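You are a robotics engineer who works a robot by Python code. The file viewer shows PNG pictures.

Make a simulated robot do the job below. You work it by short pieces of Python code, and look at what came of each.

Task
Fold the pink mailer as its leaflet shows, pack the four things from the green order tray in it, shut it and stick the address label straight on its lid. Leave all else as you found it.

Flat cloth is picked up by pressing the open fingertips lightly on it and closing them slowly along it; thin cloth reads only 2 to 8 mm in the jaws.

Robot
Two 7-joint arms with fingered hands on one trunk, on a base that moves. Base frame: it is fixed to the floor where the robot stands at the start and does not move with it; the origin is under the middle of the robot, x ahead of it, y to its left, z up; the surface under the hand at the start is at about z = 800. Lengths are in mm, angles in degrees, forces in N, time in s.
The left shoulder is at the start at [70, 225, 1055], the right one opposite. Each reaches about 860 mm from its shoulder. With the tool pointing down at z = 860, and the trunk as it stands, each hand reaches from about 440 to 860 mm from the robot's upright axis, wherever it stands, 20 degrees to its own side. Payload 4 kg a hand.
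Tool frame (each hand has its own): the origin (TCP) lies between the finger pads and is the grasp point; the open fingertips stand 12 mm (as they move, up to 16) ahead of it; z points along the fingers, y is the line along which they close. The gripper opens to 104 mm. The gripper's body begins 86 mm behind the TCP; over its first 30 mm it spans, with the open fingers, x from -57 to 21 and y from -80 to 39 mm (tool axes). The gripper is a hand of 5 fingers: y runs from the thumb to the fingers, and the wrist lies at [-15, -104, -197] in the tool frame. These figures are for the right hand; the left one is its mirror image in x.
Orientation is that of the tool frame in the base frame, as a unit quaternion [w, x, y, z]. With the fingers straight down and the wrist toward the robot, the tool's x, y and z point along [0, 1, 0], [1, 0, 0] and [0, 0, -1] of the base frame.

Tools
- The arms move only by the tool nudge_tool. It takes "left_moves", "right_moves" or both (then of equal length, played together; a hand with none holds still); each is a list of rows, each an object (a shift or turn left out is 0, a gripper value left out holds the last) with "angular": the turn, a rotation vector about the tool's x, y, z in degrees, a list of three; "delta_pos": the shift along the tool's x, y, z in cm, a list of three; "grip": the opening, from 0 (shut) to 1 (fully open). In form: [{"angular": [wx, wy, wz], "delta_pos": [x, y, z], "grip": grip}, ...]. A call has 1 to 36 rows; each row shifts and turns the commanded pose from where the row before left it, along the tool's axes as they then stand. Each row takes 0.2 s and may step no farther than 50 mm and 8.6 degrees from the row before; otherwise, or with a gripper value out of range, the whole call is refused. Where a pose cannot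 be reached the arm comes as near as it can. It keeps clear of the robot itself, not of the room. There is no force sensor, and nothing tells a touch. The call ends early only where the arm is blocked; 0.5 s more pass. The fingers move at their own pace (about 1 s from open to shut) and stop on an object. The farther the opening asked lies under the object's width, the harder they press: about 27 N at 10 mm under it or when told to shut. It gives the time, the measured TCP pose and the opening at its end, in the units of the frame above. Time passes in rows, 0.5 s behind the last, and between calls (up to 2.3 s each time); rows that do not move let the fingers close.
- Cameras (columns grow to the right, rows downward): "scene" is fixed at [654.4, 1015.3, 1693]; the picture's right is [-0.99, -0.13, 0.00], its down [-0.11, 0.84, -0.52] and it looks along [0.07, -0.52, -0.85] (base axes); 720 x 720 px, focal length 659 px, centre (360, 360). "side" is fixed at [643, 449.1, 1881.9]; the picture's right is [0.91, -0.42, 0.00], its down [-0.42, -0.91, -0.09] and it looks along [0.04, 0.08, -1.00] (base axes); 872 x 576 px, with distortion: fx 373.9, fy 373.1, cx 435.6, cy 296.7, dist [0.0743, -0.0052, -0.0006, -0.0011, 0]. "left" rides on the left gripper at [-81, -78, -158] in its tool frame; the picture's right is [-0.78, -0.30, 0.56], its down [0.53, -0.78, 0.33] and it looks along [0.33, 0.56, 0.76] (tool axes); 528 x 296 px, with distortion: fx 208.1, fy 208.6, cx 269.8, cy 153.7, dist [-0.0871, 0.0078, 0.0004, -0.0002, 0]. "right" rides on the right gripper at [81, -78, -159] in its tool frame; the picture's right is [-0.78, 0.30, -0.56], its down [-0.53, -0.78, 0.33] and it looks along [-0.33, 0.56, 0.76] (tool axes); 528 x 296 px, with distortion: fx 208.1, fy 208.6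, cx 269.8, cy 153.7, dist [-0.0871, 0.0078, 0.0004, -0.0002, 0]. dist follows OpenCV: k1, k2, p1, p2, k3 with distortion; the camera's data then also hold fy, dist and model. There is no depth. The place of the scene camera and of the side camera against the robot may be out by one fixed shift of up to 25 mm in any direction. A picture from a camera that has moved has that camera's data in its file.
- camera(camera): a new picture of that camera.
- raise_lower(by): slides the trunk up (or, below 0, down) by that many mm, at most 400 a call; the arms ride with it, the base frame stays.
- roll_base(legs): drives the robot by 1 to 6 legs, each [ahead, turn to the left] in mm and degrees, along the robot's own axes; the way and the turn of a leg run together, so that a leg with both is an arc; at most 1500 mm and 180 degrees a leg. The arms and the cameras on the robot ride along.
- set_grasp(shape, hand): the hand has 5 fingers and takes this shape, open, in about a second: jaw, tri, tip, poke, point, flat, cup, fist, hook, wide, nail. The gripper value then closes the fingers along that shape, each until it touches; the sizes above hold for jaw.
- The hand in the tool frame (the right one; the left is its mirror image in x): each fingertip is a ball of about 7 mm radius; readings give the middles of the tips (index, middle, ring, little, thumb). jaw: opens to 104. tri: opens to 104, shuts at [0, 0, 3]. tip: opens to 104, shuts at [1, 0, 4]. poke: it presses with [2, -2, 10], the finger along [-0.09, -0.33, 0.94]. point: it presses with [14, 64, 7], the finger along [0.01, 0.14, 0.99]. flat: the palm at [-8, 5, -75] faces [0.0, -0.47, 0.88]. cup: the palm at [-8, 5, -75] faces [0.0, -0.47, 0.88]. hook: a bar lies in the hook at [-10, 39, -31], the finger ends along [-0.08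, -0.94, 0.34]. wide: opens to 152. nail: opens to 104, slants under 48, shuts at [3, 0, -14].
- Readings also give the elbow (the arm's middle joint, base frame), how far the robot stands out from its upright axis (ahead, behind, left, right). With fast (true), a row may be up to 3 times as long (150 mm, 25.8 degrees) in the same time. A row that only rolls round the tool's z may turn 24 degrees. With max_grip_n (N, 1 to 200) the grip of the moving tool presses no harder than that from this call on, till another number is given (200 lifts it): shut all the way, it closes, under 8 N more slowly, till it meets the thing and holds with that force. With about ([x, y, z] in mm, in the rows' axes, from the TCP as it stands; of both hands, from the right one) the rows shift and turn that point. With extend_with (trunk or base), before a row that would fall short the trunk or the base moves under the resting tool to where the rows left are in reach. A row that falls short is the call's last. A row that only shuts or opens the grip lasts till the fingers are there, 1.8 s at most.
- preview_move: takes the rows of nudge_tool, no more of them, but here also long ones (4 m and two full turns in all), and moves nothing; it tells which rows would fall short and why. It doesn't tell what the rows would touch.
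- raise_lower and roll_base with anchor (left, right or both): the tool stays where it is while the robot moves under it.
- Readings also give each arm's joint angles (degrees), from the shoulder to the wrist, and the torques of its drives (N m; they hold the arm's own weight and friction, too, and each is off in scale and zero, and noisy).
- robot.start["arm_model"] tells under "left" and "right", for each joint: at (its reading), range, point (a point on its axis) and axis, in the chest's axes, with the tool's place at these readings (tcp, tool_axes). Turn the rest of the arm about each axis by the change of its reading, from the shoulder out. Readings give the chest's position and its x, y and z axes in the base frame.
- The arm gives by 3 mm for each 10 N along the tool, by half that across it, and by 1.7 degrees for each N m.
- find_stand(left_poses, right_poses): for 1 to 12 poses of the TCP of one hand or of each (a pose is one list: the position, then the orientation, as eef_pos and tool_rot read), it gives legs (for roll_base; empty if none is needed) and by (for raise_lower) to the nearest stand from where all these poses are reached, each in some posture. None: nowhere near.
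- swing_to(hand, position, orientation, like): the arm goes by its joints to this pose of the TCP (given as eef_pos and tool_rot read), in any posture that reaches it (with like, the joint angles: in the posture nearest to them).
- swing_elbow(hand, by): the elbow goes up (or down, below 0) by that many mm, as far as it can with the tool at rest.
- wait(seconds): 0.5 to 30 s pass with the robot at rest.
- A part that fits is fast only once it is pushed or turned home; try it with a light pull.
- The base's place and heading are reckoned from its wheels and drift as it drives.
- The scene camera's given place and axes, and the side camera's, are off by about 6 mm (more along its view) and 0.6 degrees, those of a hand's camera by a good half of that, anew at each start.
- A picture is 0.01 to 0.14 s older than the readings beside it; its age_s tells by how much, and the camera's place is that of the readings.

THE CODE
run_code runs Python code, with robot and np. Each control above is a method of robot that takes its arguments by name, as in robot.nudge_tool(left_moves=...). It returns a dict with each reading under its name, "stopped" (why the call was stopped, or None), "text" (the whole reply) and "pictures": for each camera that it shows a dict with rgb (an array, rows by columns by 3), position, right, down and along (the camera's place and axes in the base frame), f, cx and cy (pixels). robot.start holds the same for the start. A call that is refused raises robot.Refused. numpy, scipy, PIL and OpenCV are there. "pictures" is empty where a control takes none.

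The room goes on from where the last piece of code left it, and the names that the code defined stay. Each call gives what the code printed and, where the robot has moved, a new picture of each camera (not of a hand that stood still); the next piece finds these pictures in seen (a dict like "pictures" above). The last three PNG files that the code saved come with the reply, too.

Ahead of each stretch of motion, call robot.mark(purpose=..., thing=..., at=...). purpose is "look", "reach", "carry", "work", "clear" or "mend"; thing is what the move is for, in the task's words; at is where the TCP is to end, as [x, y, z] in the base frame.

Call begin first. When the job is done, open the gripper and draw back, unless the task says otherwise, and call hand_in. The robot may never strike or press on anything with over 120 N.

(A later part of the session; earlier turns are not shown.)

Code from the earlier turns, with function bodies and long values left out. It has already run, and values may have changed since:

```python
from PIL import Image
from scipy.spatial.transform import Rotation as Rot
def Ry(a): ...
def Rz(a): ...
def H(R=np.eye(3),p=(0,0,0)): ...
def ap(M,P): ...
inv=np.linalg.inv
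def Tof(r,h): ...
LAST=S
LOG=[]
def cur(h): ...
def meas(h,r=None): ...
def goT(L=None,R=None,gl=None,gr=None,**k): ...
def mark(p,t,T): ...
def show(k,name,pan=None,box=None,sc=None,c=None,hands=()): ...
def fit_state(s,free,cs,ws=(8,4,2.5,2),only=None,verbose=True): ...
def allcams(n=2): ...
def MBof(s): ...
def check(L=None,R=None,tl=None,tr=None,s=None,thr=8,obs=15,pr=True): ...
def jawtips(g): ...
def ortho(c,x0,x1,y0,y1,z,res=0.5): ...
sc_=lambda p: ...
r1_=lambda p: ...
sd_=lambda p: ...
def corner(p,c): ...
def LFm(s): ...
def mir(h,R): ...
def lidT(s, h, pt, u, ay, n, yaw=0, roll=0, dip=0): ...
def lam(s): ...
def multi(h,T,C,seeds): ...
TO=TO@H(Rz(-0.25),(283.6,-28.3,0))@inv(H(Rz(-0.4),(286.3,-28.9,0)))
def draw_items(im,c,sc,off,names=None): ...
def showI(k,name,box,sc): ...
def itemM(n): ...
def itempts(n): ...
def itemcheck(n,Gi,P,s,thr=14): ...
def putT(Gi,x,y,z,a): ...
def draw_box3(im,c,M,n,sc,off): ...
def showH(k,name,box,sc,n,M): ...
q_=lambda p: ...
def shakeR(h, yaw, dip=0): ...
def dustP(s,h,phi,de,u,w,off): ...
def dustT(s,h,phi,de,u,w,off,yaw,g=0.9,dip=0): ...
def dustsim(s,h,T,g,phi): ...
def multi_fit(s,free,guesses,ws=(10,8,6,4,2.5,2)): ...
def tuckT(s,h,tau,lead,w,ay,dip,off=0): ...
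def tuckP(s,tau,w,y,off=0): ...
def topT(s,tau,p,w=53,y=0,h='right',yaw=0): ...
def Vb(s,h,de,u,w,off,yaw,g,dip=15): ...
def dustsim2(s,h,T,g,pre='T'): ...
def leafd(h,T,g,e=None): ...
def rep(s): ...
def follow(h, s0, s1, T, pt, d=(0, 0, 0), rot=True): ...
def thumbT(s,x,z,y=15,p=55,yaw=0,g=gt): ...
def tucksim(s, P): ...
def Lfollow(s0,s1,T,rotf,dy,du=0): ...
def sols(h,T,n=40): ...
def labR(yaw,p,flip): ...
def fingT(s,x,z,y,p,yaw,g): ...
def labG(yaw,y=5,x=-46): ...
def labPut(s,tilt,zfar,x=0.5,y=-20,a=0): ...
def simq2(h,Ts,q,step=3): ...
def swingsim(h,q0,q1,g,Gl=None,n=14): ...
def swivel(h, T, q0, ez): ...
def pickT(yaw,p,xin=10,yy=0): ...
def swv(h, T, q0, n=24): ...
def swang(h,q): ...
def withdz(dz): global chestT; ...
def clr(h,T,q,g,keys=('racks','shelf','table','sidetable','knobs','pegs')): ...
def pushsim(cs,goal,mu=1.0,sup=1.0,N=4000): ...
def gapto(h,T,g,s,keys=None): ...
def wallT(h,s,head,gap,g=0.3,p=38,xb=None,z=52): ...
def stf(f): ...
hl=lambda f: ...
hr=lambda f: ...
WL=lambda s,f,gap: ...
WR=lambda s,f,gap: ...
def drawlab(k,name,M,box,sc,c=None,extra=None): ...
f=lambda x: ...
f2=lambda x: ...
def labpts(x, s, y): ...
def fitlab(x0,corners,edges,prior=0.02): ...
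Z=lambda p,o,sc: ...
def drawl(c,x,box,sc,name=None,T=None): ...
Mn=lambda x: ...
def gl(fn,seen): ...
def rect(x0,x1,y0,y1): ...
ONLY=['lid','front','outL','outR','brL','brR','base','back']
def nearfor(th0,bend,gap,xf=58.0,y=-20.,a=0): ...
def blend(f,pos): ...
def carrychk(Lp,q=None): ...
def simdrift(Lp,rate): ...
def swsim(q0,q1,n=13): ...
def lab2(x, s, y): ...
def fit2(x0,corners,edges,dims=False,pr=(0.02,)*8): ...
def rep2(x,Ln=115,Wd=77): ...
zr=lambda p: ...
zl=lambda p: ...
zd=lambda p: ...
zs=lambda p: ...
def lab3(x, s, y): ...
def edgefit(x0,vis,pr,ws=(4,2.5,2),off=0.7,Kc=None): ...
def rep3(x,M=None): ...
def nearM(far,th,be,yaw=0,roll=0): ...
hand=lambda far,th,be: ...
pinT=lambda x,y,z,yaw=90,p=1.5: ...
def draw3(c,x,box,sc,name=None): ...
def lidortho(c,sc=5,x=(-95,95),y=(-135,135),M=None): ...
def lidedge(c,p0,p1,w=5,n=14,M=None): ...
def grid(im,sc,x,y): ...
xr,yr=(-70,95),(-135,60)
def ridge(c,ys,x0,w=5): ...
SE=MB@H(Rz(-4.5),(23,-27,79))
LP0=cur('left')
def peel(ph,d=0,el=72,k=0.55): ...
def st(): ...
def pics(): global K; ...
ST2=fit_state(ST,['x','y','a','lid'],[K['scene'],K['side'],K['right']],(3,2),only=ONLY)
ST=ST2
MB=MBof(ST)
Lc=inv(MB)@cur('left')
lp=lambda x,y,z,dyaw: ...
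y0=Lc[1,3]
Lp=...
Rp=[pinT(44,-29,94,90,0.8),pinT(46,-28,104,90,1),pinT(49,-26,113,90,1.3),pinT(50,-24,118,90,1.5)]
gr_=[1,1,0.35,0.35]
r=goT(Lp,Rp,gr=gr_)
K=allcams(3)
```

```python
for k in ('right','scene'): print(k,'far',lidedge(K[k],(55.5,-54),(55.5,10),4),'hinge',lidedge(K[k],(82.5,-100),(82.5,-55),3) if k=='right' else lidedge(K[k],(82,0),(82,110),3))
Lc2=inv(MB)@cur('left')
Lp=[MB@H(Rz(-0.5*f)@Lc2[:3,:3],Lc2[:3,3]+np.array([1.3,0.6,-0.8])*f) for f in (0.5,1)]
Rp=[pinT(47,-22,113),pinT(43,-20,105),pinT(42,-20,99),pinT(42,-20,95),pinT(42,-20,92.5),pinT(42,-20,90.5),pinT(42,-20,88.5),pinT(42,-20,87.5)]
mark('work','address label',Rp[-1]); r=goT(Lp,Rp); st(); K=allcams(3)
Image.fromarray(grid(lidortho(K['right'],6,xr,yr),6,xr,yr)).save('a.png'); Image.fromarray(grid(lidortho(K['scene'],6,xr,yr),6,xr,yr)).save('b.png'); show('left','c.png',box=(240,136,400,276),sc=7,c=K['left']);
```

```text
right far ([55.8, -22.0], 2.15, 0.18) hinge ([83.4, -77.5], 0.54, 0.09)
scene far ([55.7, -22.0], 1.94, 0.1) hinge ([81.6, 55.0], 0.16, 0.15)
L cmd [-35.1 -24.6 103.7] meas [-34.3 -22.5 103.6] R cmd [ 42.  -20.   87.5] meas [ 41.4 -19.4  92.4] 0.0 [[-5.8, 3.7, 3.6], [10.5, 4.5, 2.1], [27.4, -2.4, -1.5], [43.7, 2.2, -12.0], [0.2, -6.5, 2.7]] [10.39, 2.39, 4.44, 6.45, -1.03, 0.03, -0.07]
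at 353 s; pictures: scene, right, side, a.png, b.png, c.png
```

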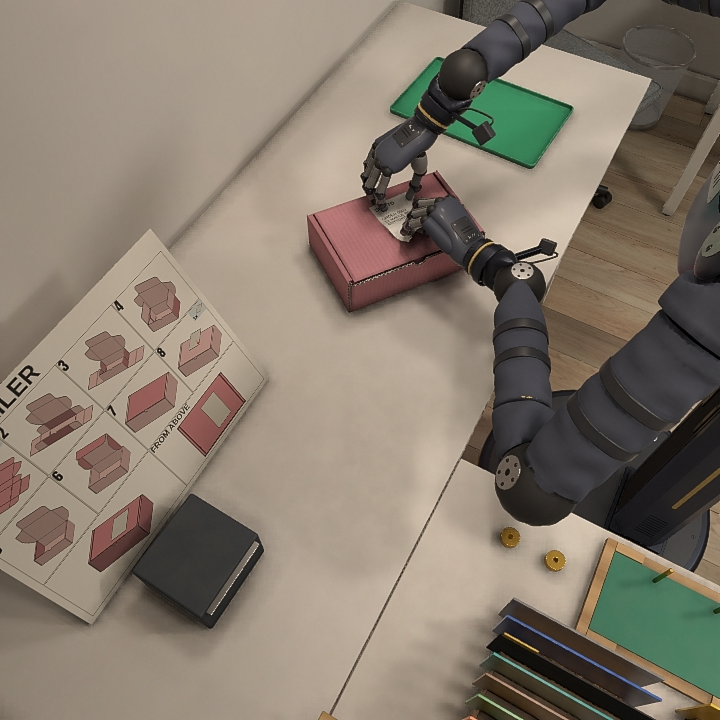

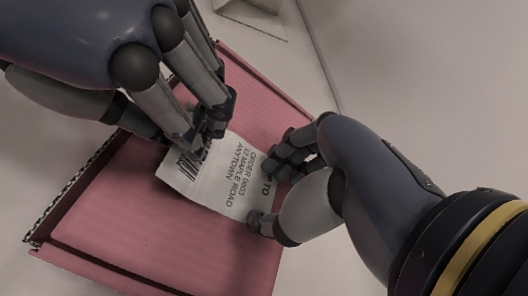

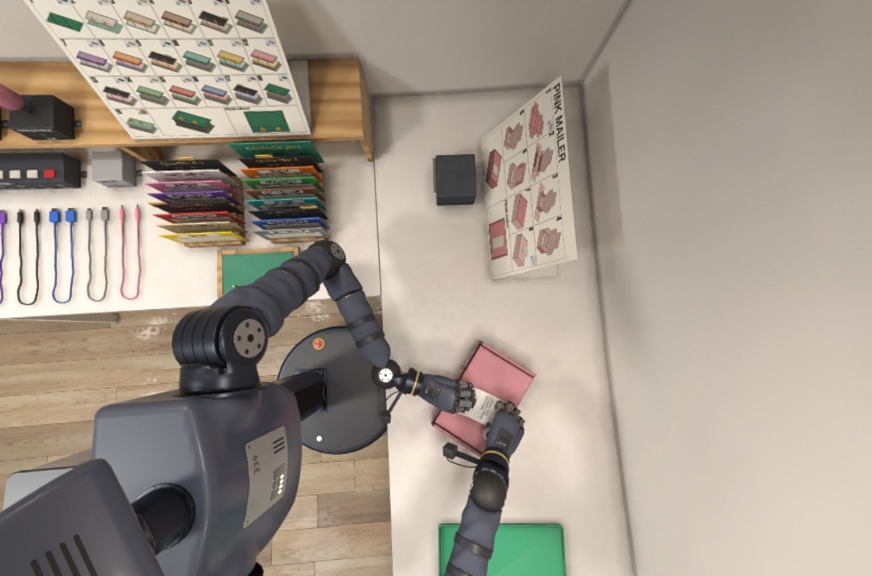

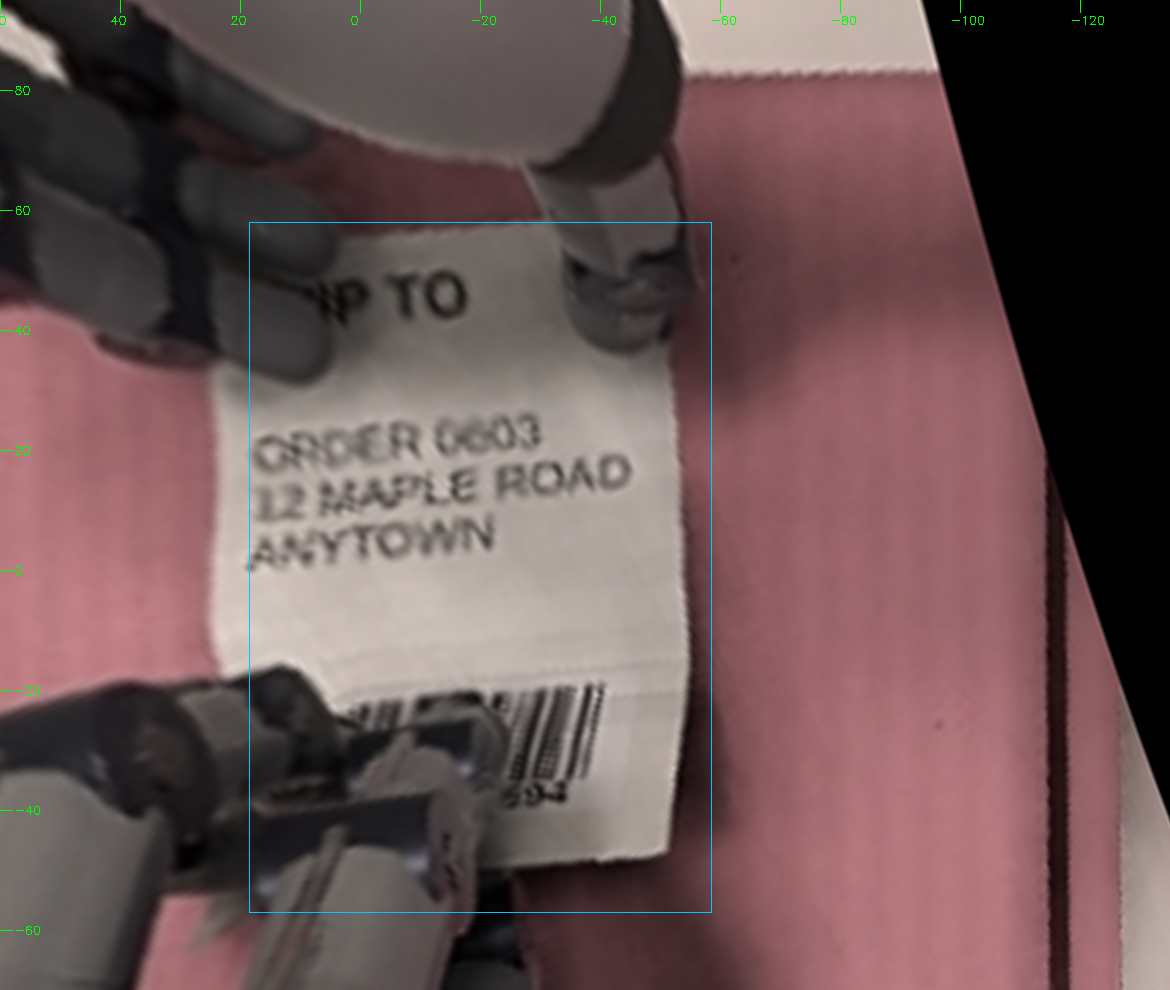

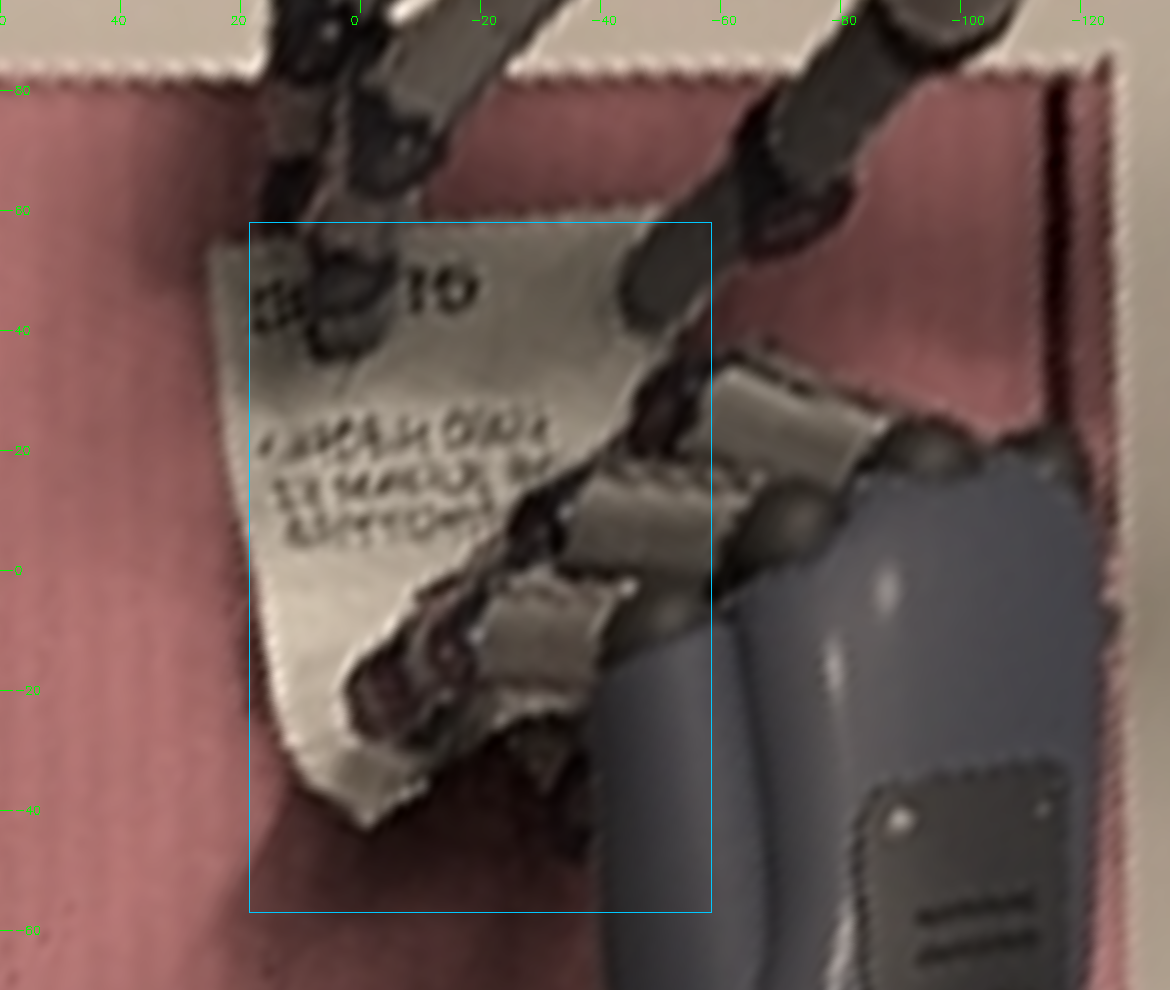

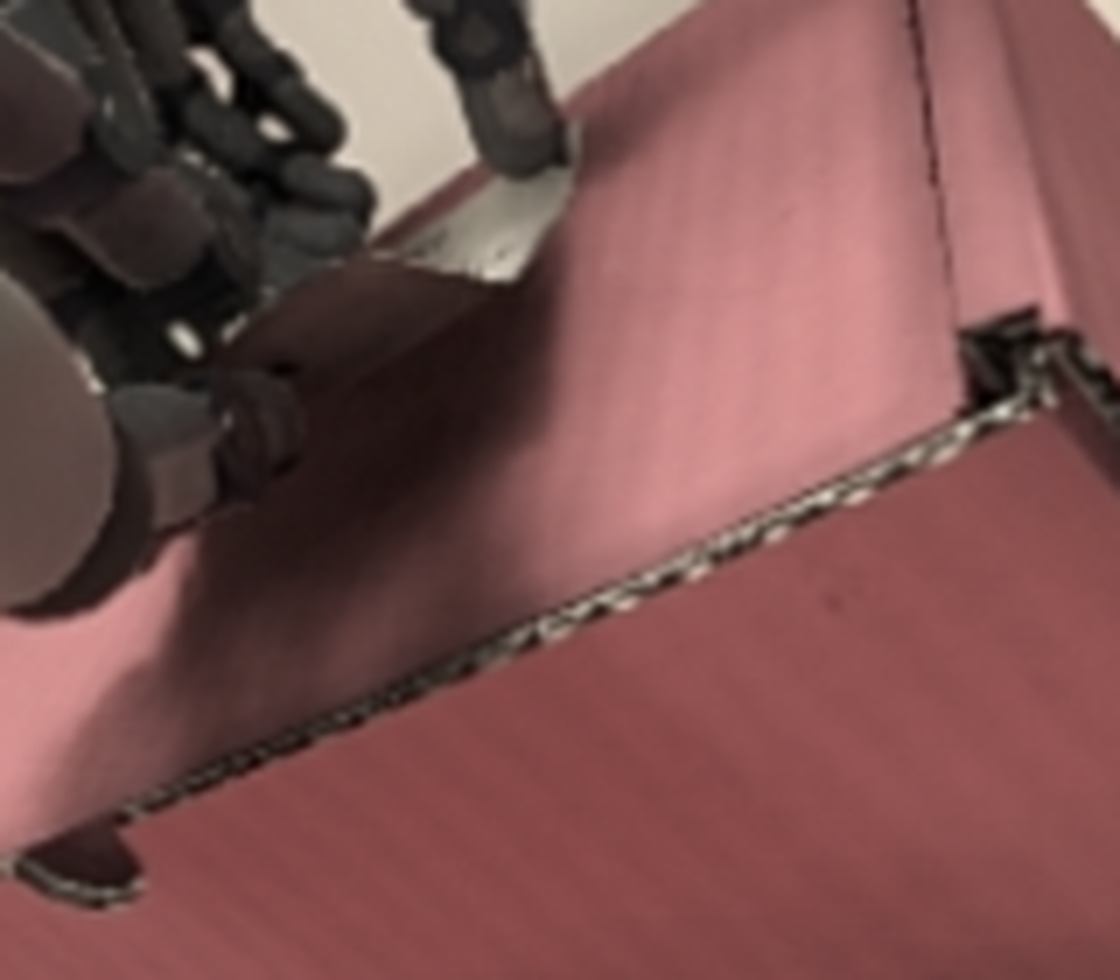

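```python
ST2=fit_state(ST,['x','y','a','lid'],[K['scene'],K['side'],K['right']],(3,2),only=ONLY); M2=MBof(ST2); print(lam(ST2))
print('right far',lidedge(K['right'],(56.5,-27),(56.5,0),4,M=M2),'redge',lidedge(K['right'],(-12,-53.5),(32,-53.5),4,M=M2),'hinge',lidedge(K['right'],(82.5,-92),(82.5,-57),3,M=M2))
print('scene far',lidedge(K['scene'],(58,-46),(58,-14),4,M=M2),'ledge',lidedge(K['scene'],(20,23),(50,23),4,M=M2),'hinge',lidedge(K['scene'],(82,25),(82,110),3,M=M2))
for r_,c_ in LOG[-7:]:
    Tm=inv(MB)@inv(TO)@Tof(r_,'left'); Tc=inv(MB)@inv(TO)@c_['left']; D=Tm@inv(Tc)
    print(r_['time'],(Tm[:3,3]-Tc[:3,3]).round(1),np.degrees(Rot.from_matrix(D[:3,:3]).as_rotvec()).round(2),r_['left_gripper_width'],np.array(r_['left_fingertips'])[:,1])
show('right','a.png',box=(140,110,300,250),sc=7.5,c=K['right']); show('left','b.png',box=(250,140,340,225),sc=12,c=K['left']); Image.fromarray(grid(lidortho(K['side'],6,xr,yr),6,xr,yr)).save('c.png')
```

```text
{'x': (265.8, 0.1), 'y': (2.4, 0.1), 'a': (-35.3, 0.1), 'lid': (91.4, 0.3)} n [287, 175, 77] med 0.25
-1.8502342458179868
right far ([54.9, -13.5], 4.37, 0.05) redge ([10.0, -54.4], 2.93, 0.15) hinge ([80.6, -74.5], 0.76, 0.06)
scene far ([57.1, -30.0], 4.43, 0.16) ledge ([35.0, 22.7], 4.99, 0.07) hinge ([81.2, 67.5], -0.26, 0.16)
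335.6 [ 1.7  1.3 -2.6] [0.21 0.21 0.25] 1.8 [ 3.   5.5  1.7  4.1 -7.1]
338.2 [ 0.4  1.3 -0.5] [0.32 0.23 0.12] 1.8 [ 3.   5.5  1.7  4.1 -7.1]
340.3 [ 0.4  0.8 -0.1] [0.29 0.07 0.13] 1.7 [ 3.   4.9  1.3  3.  -7.1]
341.1 [ 0.5  1.  -0.1] [0.3  0.13 0.1 ] 1.9 [ 3.   4.9  1.3  3.  -7.1]
343.7 [ 0.2  0.9 -1.9] [0.09 0.16 0.17] 2.1 [ 3.   4.9  1.3  3.  -7.1]
351.5 [ 0.5 -0.3  0.6] [0.19 0.07 0.08] 0.0 [ 2.9  4.9  1.3  3.  -5.9]
353.4 [ 0.8  2.1 -0.1] [0.24 0.11 0.45] 0.0 [ 3.7  4.5 -2.4  2.2 -6.5]
at 353 s; pictures: a.png, b.png, c.png
```

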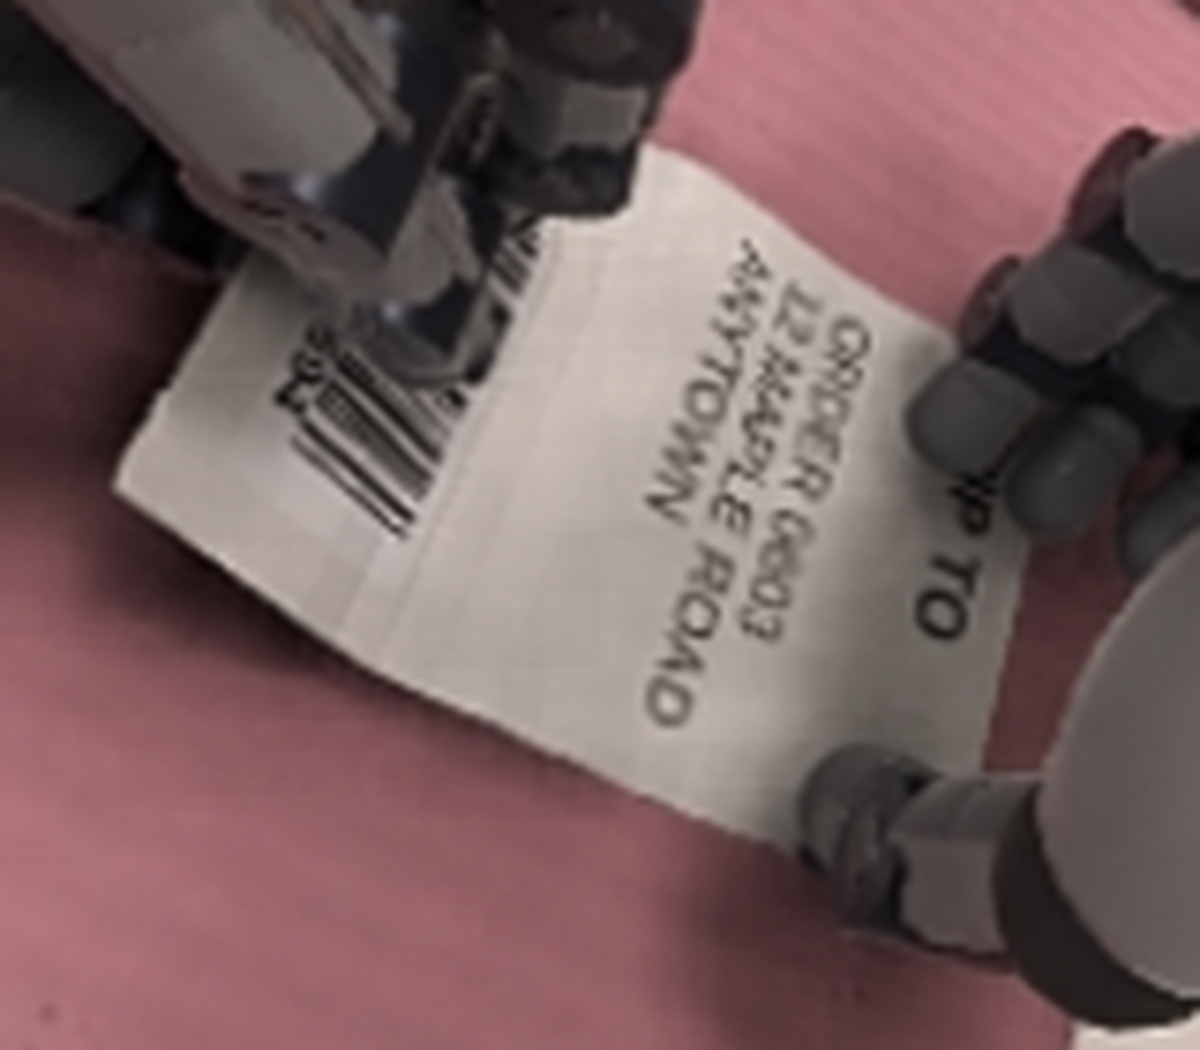

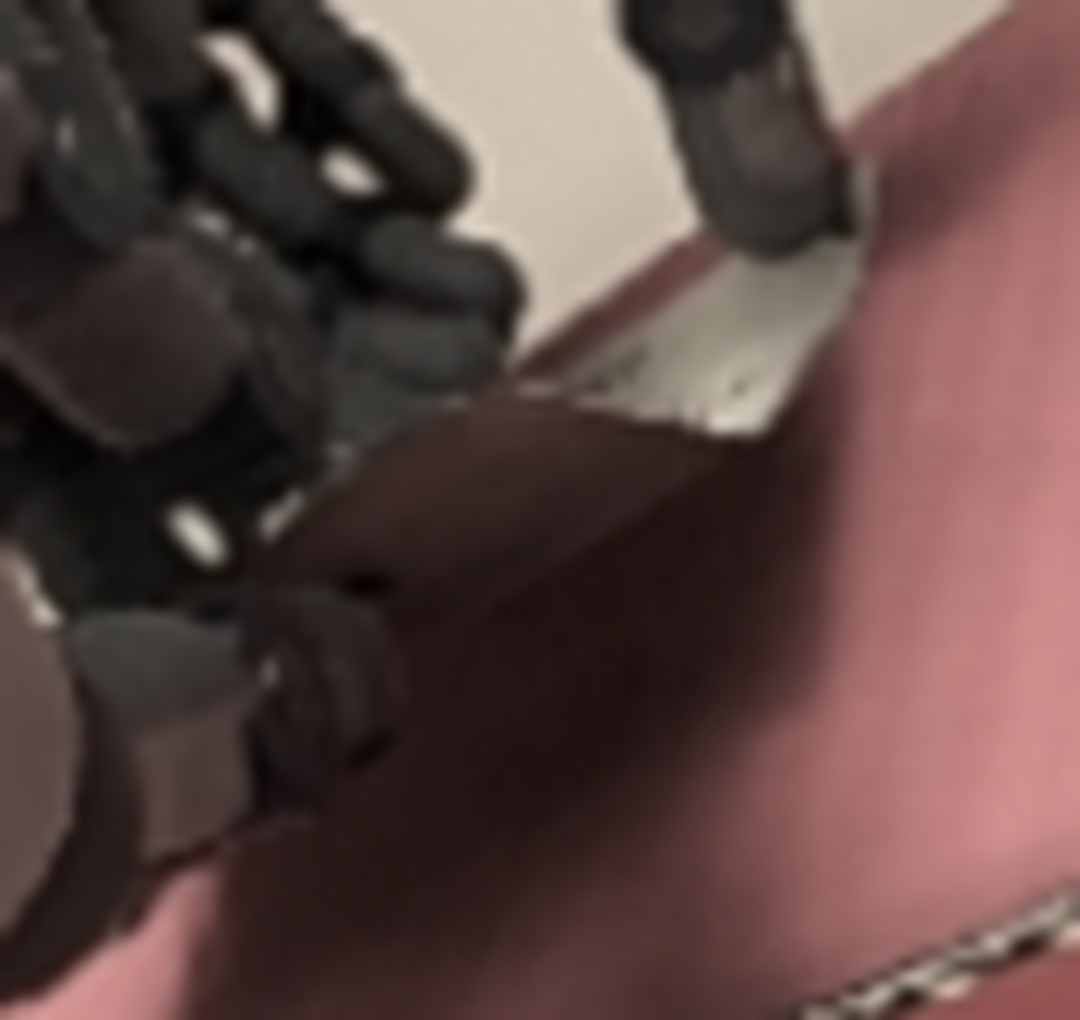

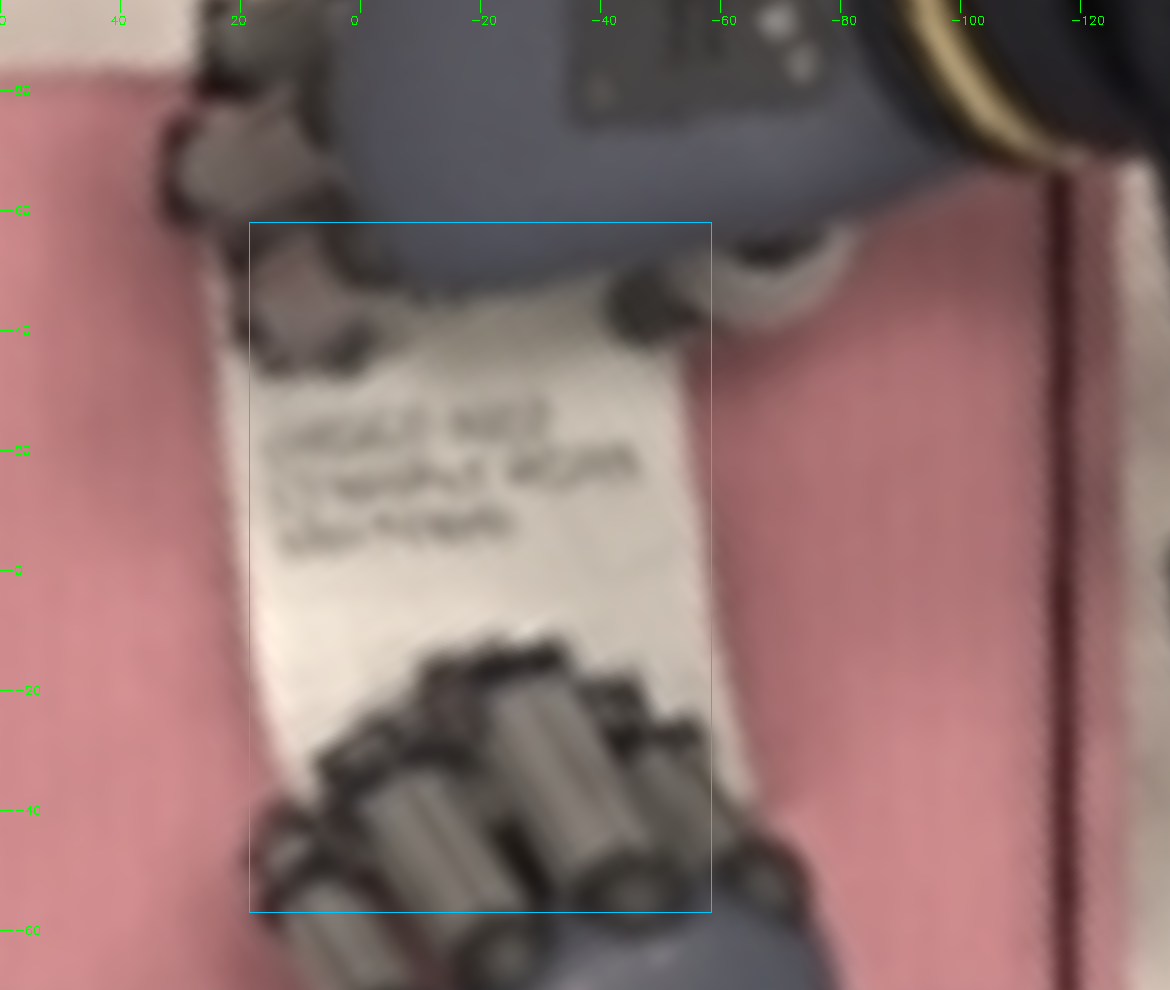

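```python
ST=ST2; MB=MBof(ST)
Lc2=inv(MB)@cur('left'); Rc=cur('right'); print(Lc2[:3,3].round(1))
Lp=[cur('left')]*2+[MB@H(Rz(-4.3*f)@Lc2[:3,:3],Lc2[:3,3]+np.array([0,-0.5,0.6])*f) for f in (0.25,0.55,0.85,1)]
Rp=[pinT(41,-20,93),pinT(41,-20,100),pinT(43,-20,105)]
mark('mend','address label',Lp[-1]); r=goT(Lp,Rp); st(); K=allcams(3)
def meas_lab(pr=True):
    global ST2,M2
    ST2=fit_state(ST,['x','y','a','lid'],[K['scene'],K['side'],K['right']],(3,2),only=ONLY); M2=MBof(ST2); print('lam',round(lam(ST2),2))
    Image.fromarray(grid(lidortho(K['right'],6,xr,yr,M2),6,xr,yr)).save('a.png'); Image.fromarray(grid(lidortho(K['scene'],6,xr,yr,M2),6,xr,yr)).save('b.png'); show('left','c.png',box=(250,140,350,225),sc=11,c=K['left'])
meas_lab()
print('right far',lidedge(K['right'],(56,-24),(56,4),4,M=M2),'scene far',lidedge(K['scene'],(57,-50),(57,-24),4,M=M2))
```

```text
[-37.  -25.3 103.7]
L cmd [-37.  -25.8 104.3] meas [-35.9 -23.3 103.7] R cmd [ 43. -20. 105.] meas [ 43.7 -20.8 105.7] 0.0 [[-5.8, 3.7, 3.6], [11.1, 3.8, 2.8], [26.5, -3.1, -1.2], [43.7, 2.2, -12.0], [0.2, -6.5, 2.7]] [11.91, 2.63, 4.35, 6.48, -1.04, -0.05, -0.03]
{'x': (265.8, 0.2), 'y': (2.4, 0.2), 'a': (-35.4, 0.1), 'lid': (89.9, 0.3)} n [295, 176, 111] med 0.27
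lam -0.4
right far ([56.3, -10.0], 4.01, 0.04) scene far ([57.9, -37.0], 5.18, 0.15)
at 355 s; pictures: scene, right, left, side, a.png, b.png, c.png
```

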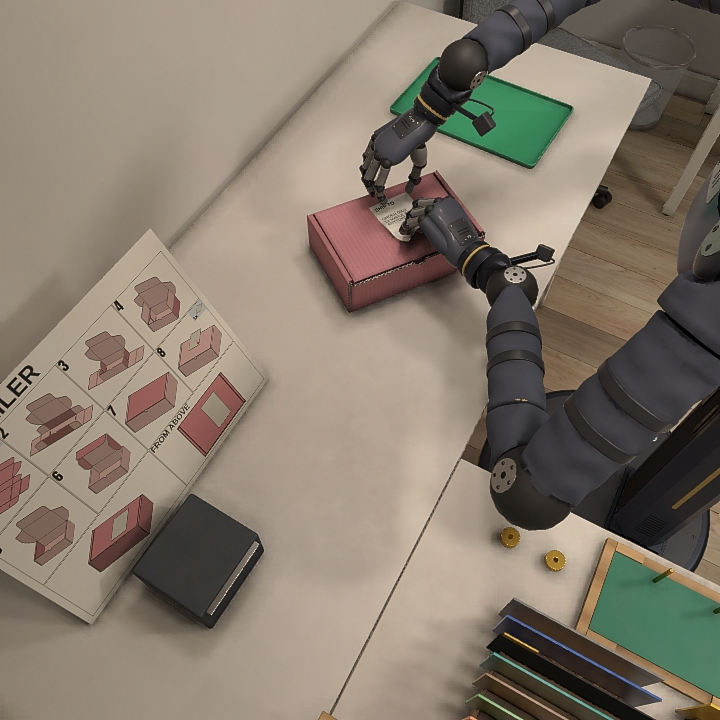

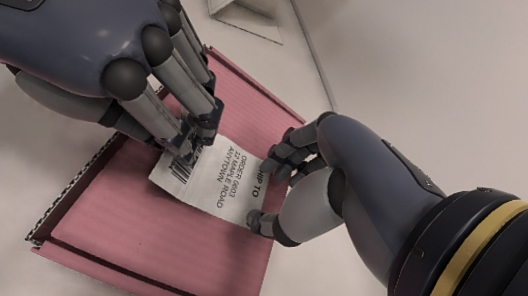

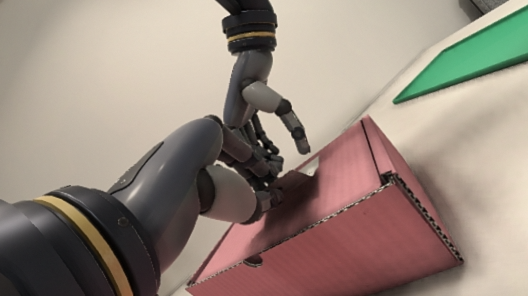

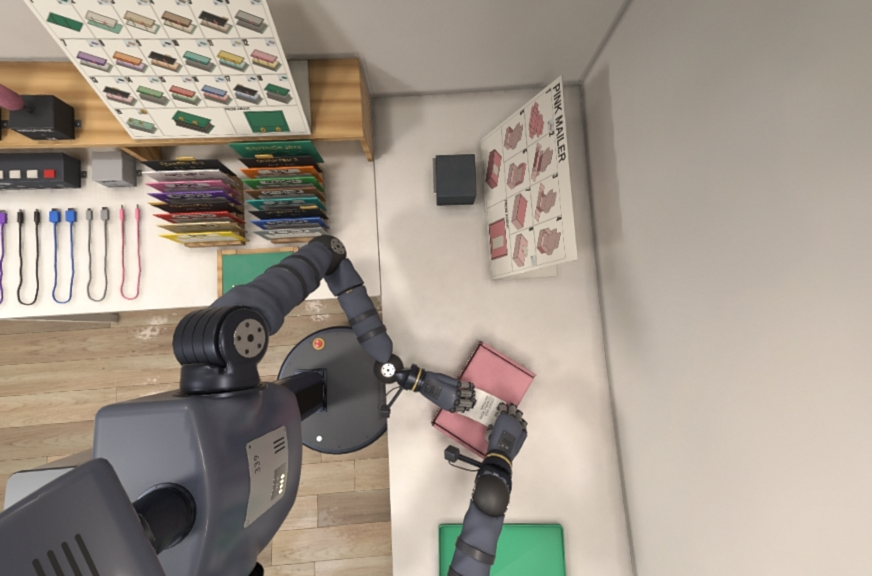

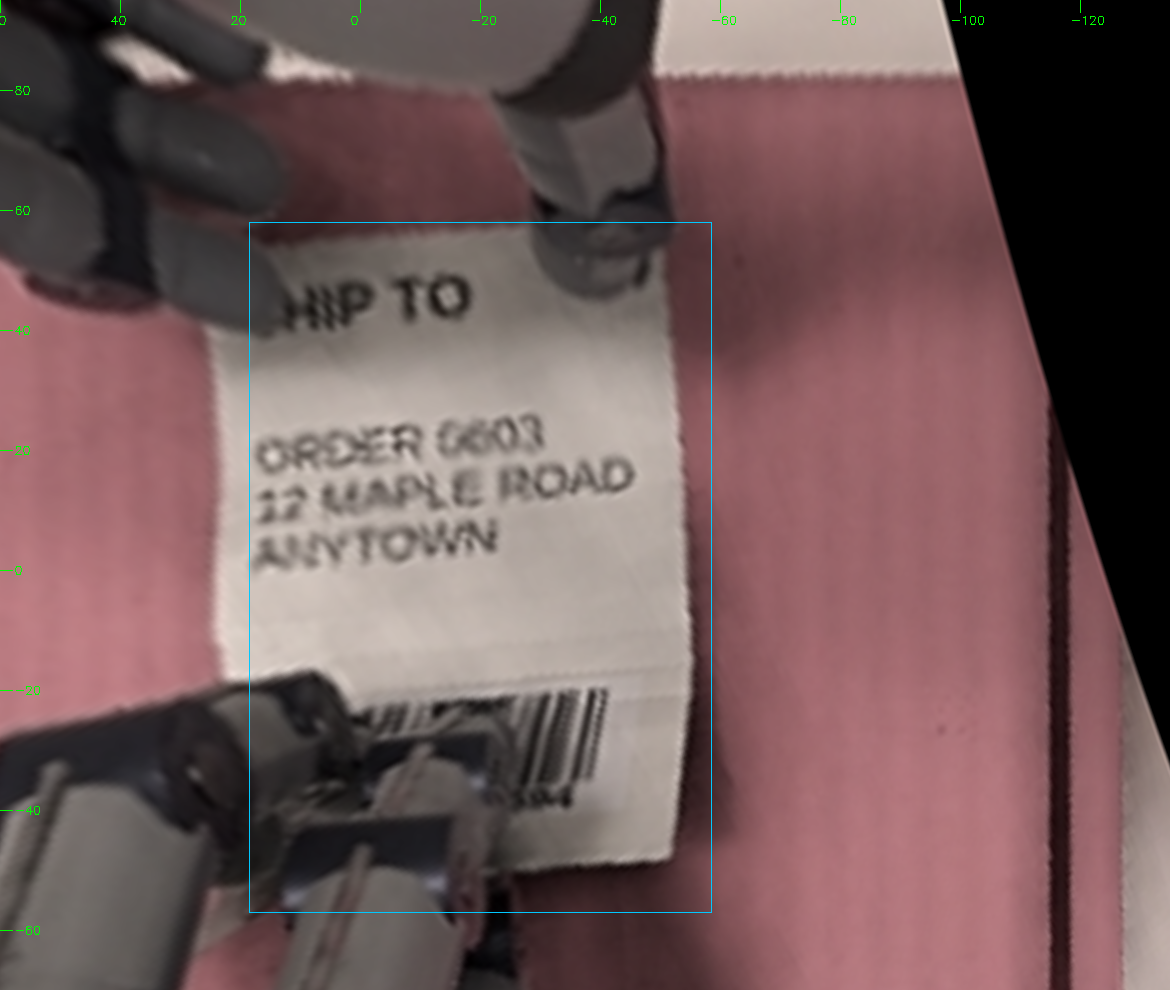

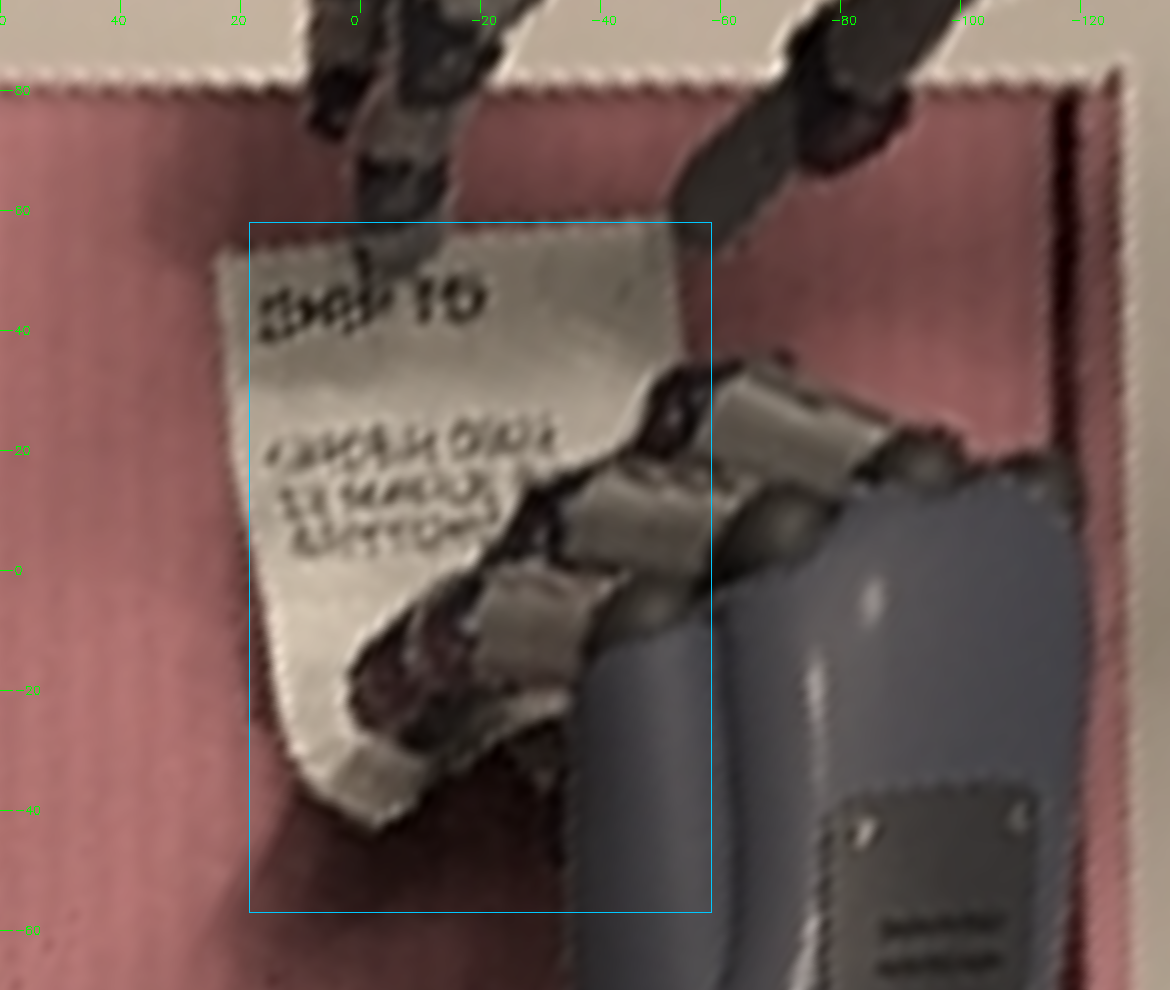

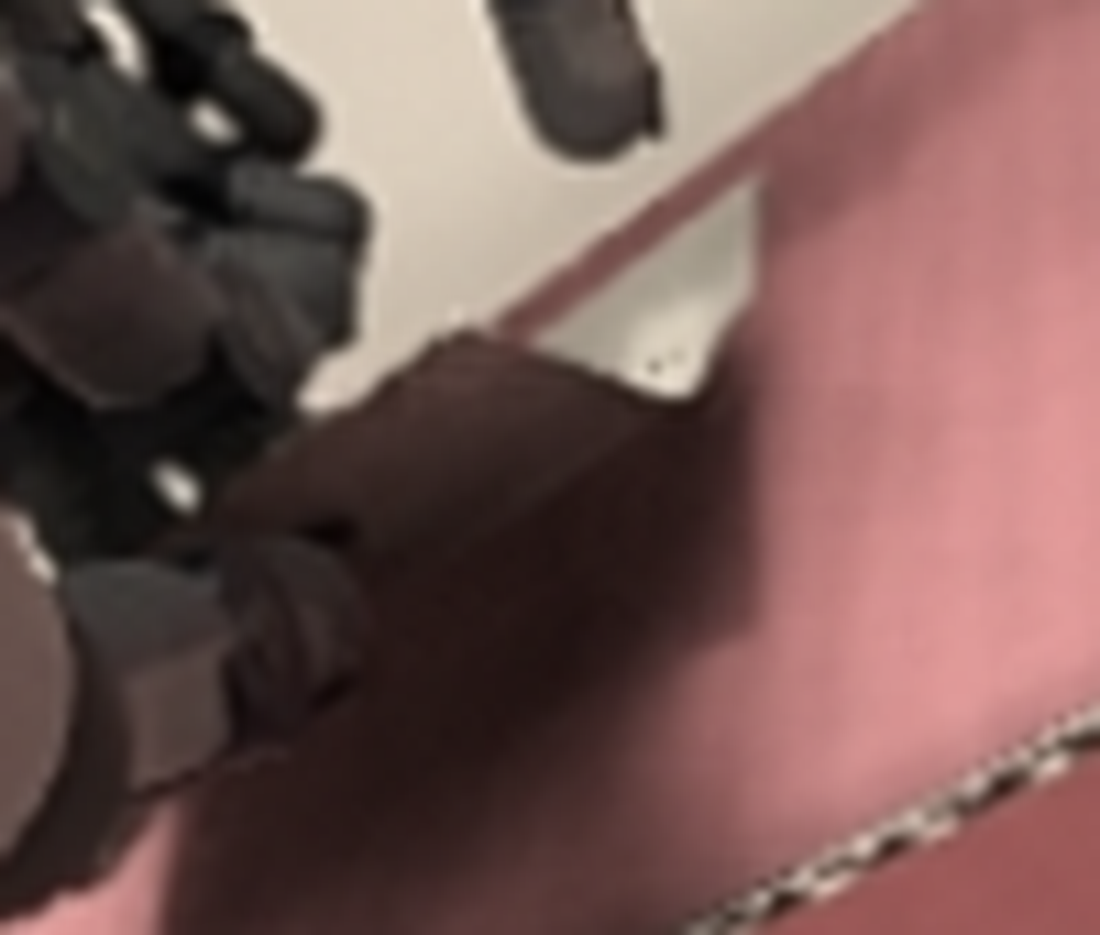

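```python
Lc2=inv(MB)@cur('left')
tw=lambda f,z:pinT(42,-15-3*f,z,90-4.6*f)
Rp=[pinT(42,-16.5,101),tw(0,96),tw(0,92),tw(0,89.5),tw(0,89.5)]+[tw(f,89.5) for f in (0.2,0.45,0.7,0.9,1)]
Lp=[cur('left')]*5+[MB@H(Lc2[:3,:3],Lc2[:3,3]+np.array([0,3.0,0])*f) for f in (0.2,0.45,0.7,0.9,1)]
mark('mend','address label',Rp[-1]); r=goT(Lp,Rp); st(); K=allcams(3); meas_lab()
print('right far',lidedge(K['right'],(56,-24),(56,0),4,M=M2),'scene far',lidedge(K['scene'],(57,-40),(57,-14),4,M=M2))
D=meas('right')@inv(cur('right')); print(np.degrees(Rot.from_matrix(D[:3,:3]).as_rotvec()).round(2))
```

```text
L cmd [-37.  -22.8 104.3] meas [-36.5 -22.3 104. ] R cmd [ 42.  -18.   89.5] meas [ 41.3 -16.5  91. ] 0.0 [[-5.8, 3.7, 3.6], [11.1, 3.8, 2.8], [27.4, -1.6, 0.3], [43.7, 2.2, -12.0], [0.2, -6.5, 2.7]] [12.44, 3.89, 5.53, 6.16, -0.95, 0.1, -0.12]
{'x': (266.2, 0.2), 'y': (2.5, 0.2), 'a': (-35.3, 0.1), 'lid': (92.1, 0.2)} n [291, 195, 72] med 0.27
lam -2.53
right far ([55.9, -12.0], 2.14, 0.05) scene far ([55.6, -27.0], 2.28, 0.12)
[0.09 0.06 0.18]
at 357 s; pictures: scene, right, side, a.png, b.png, c.png
```

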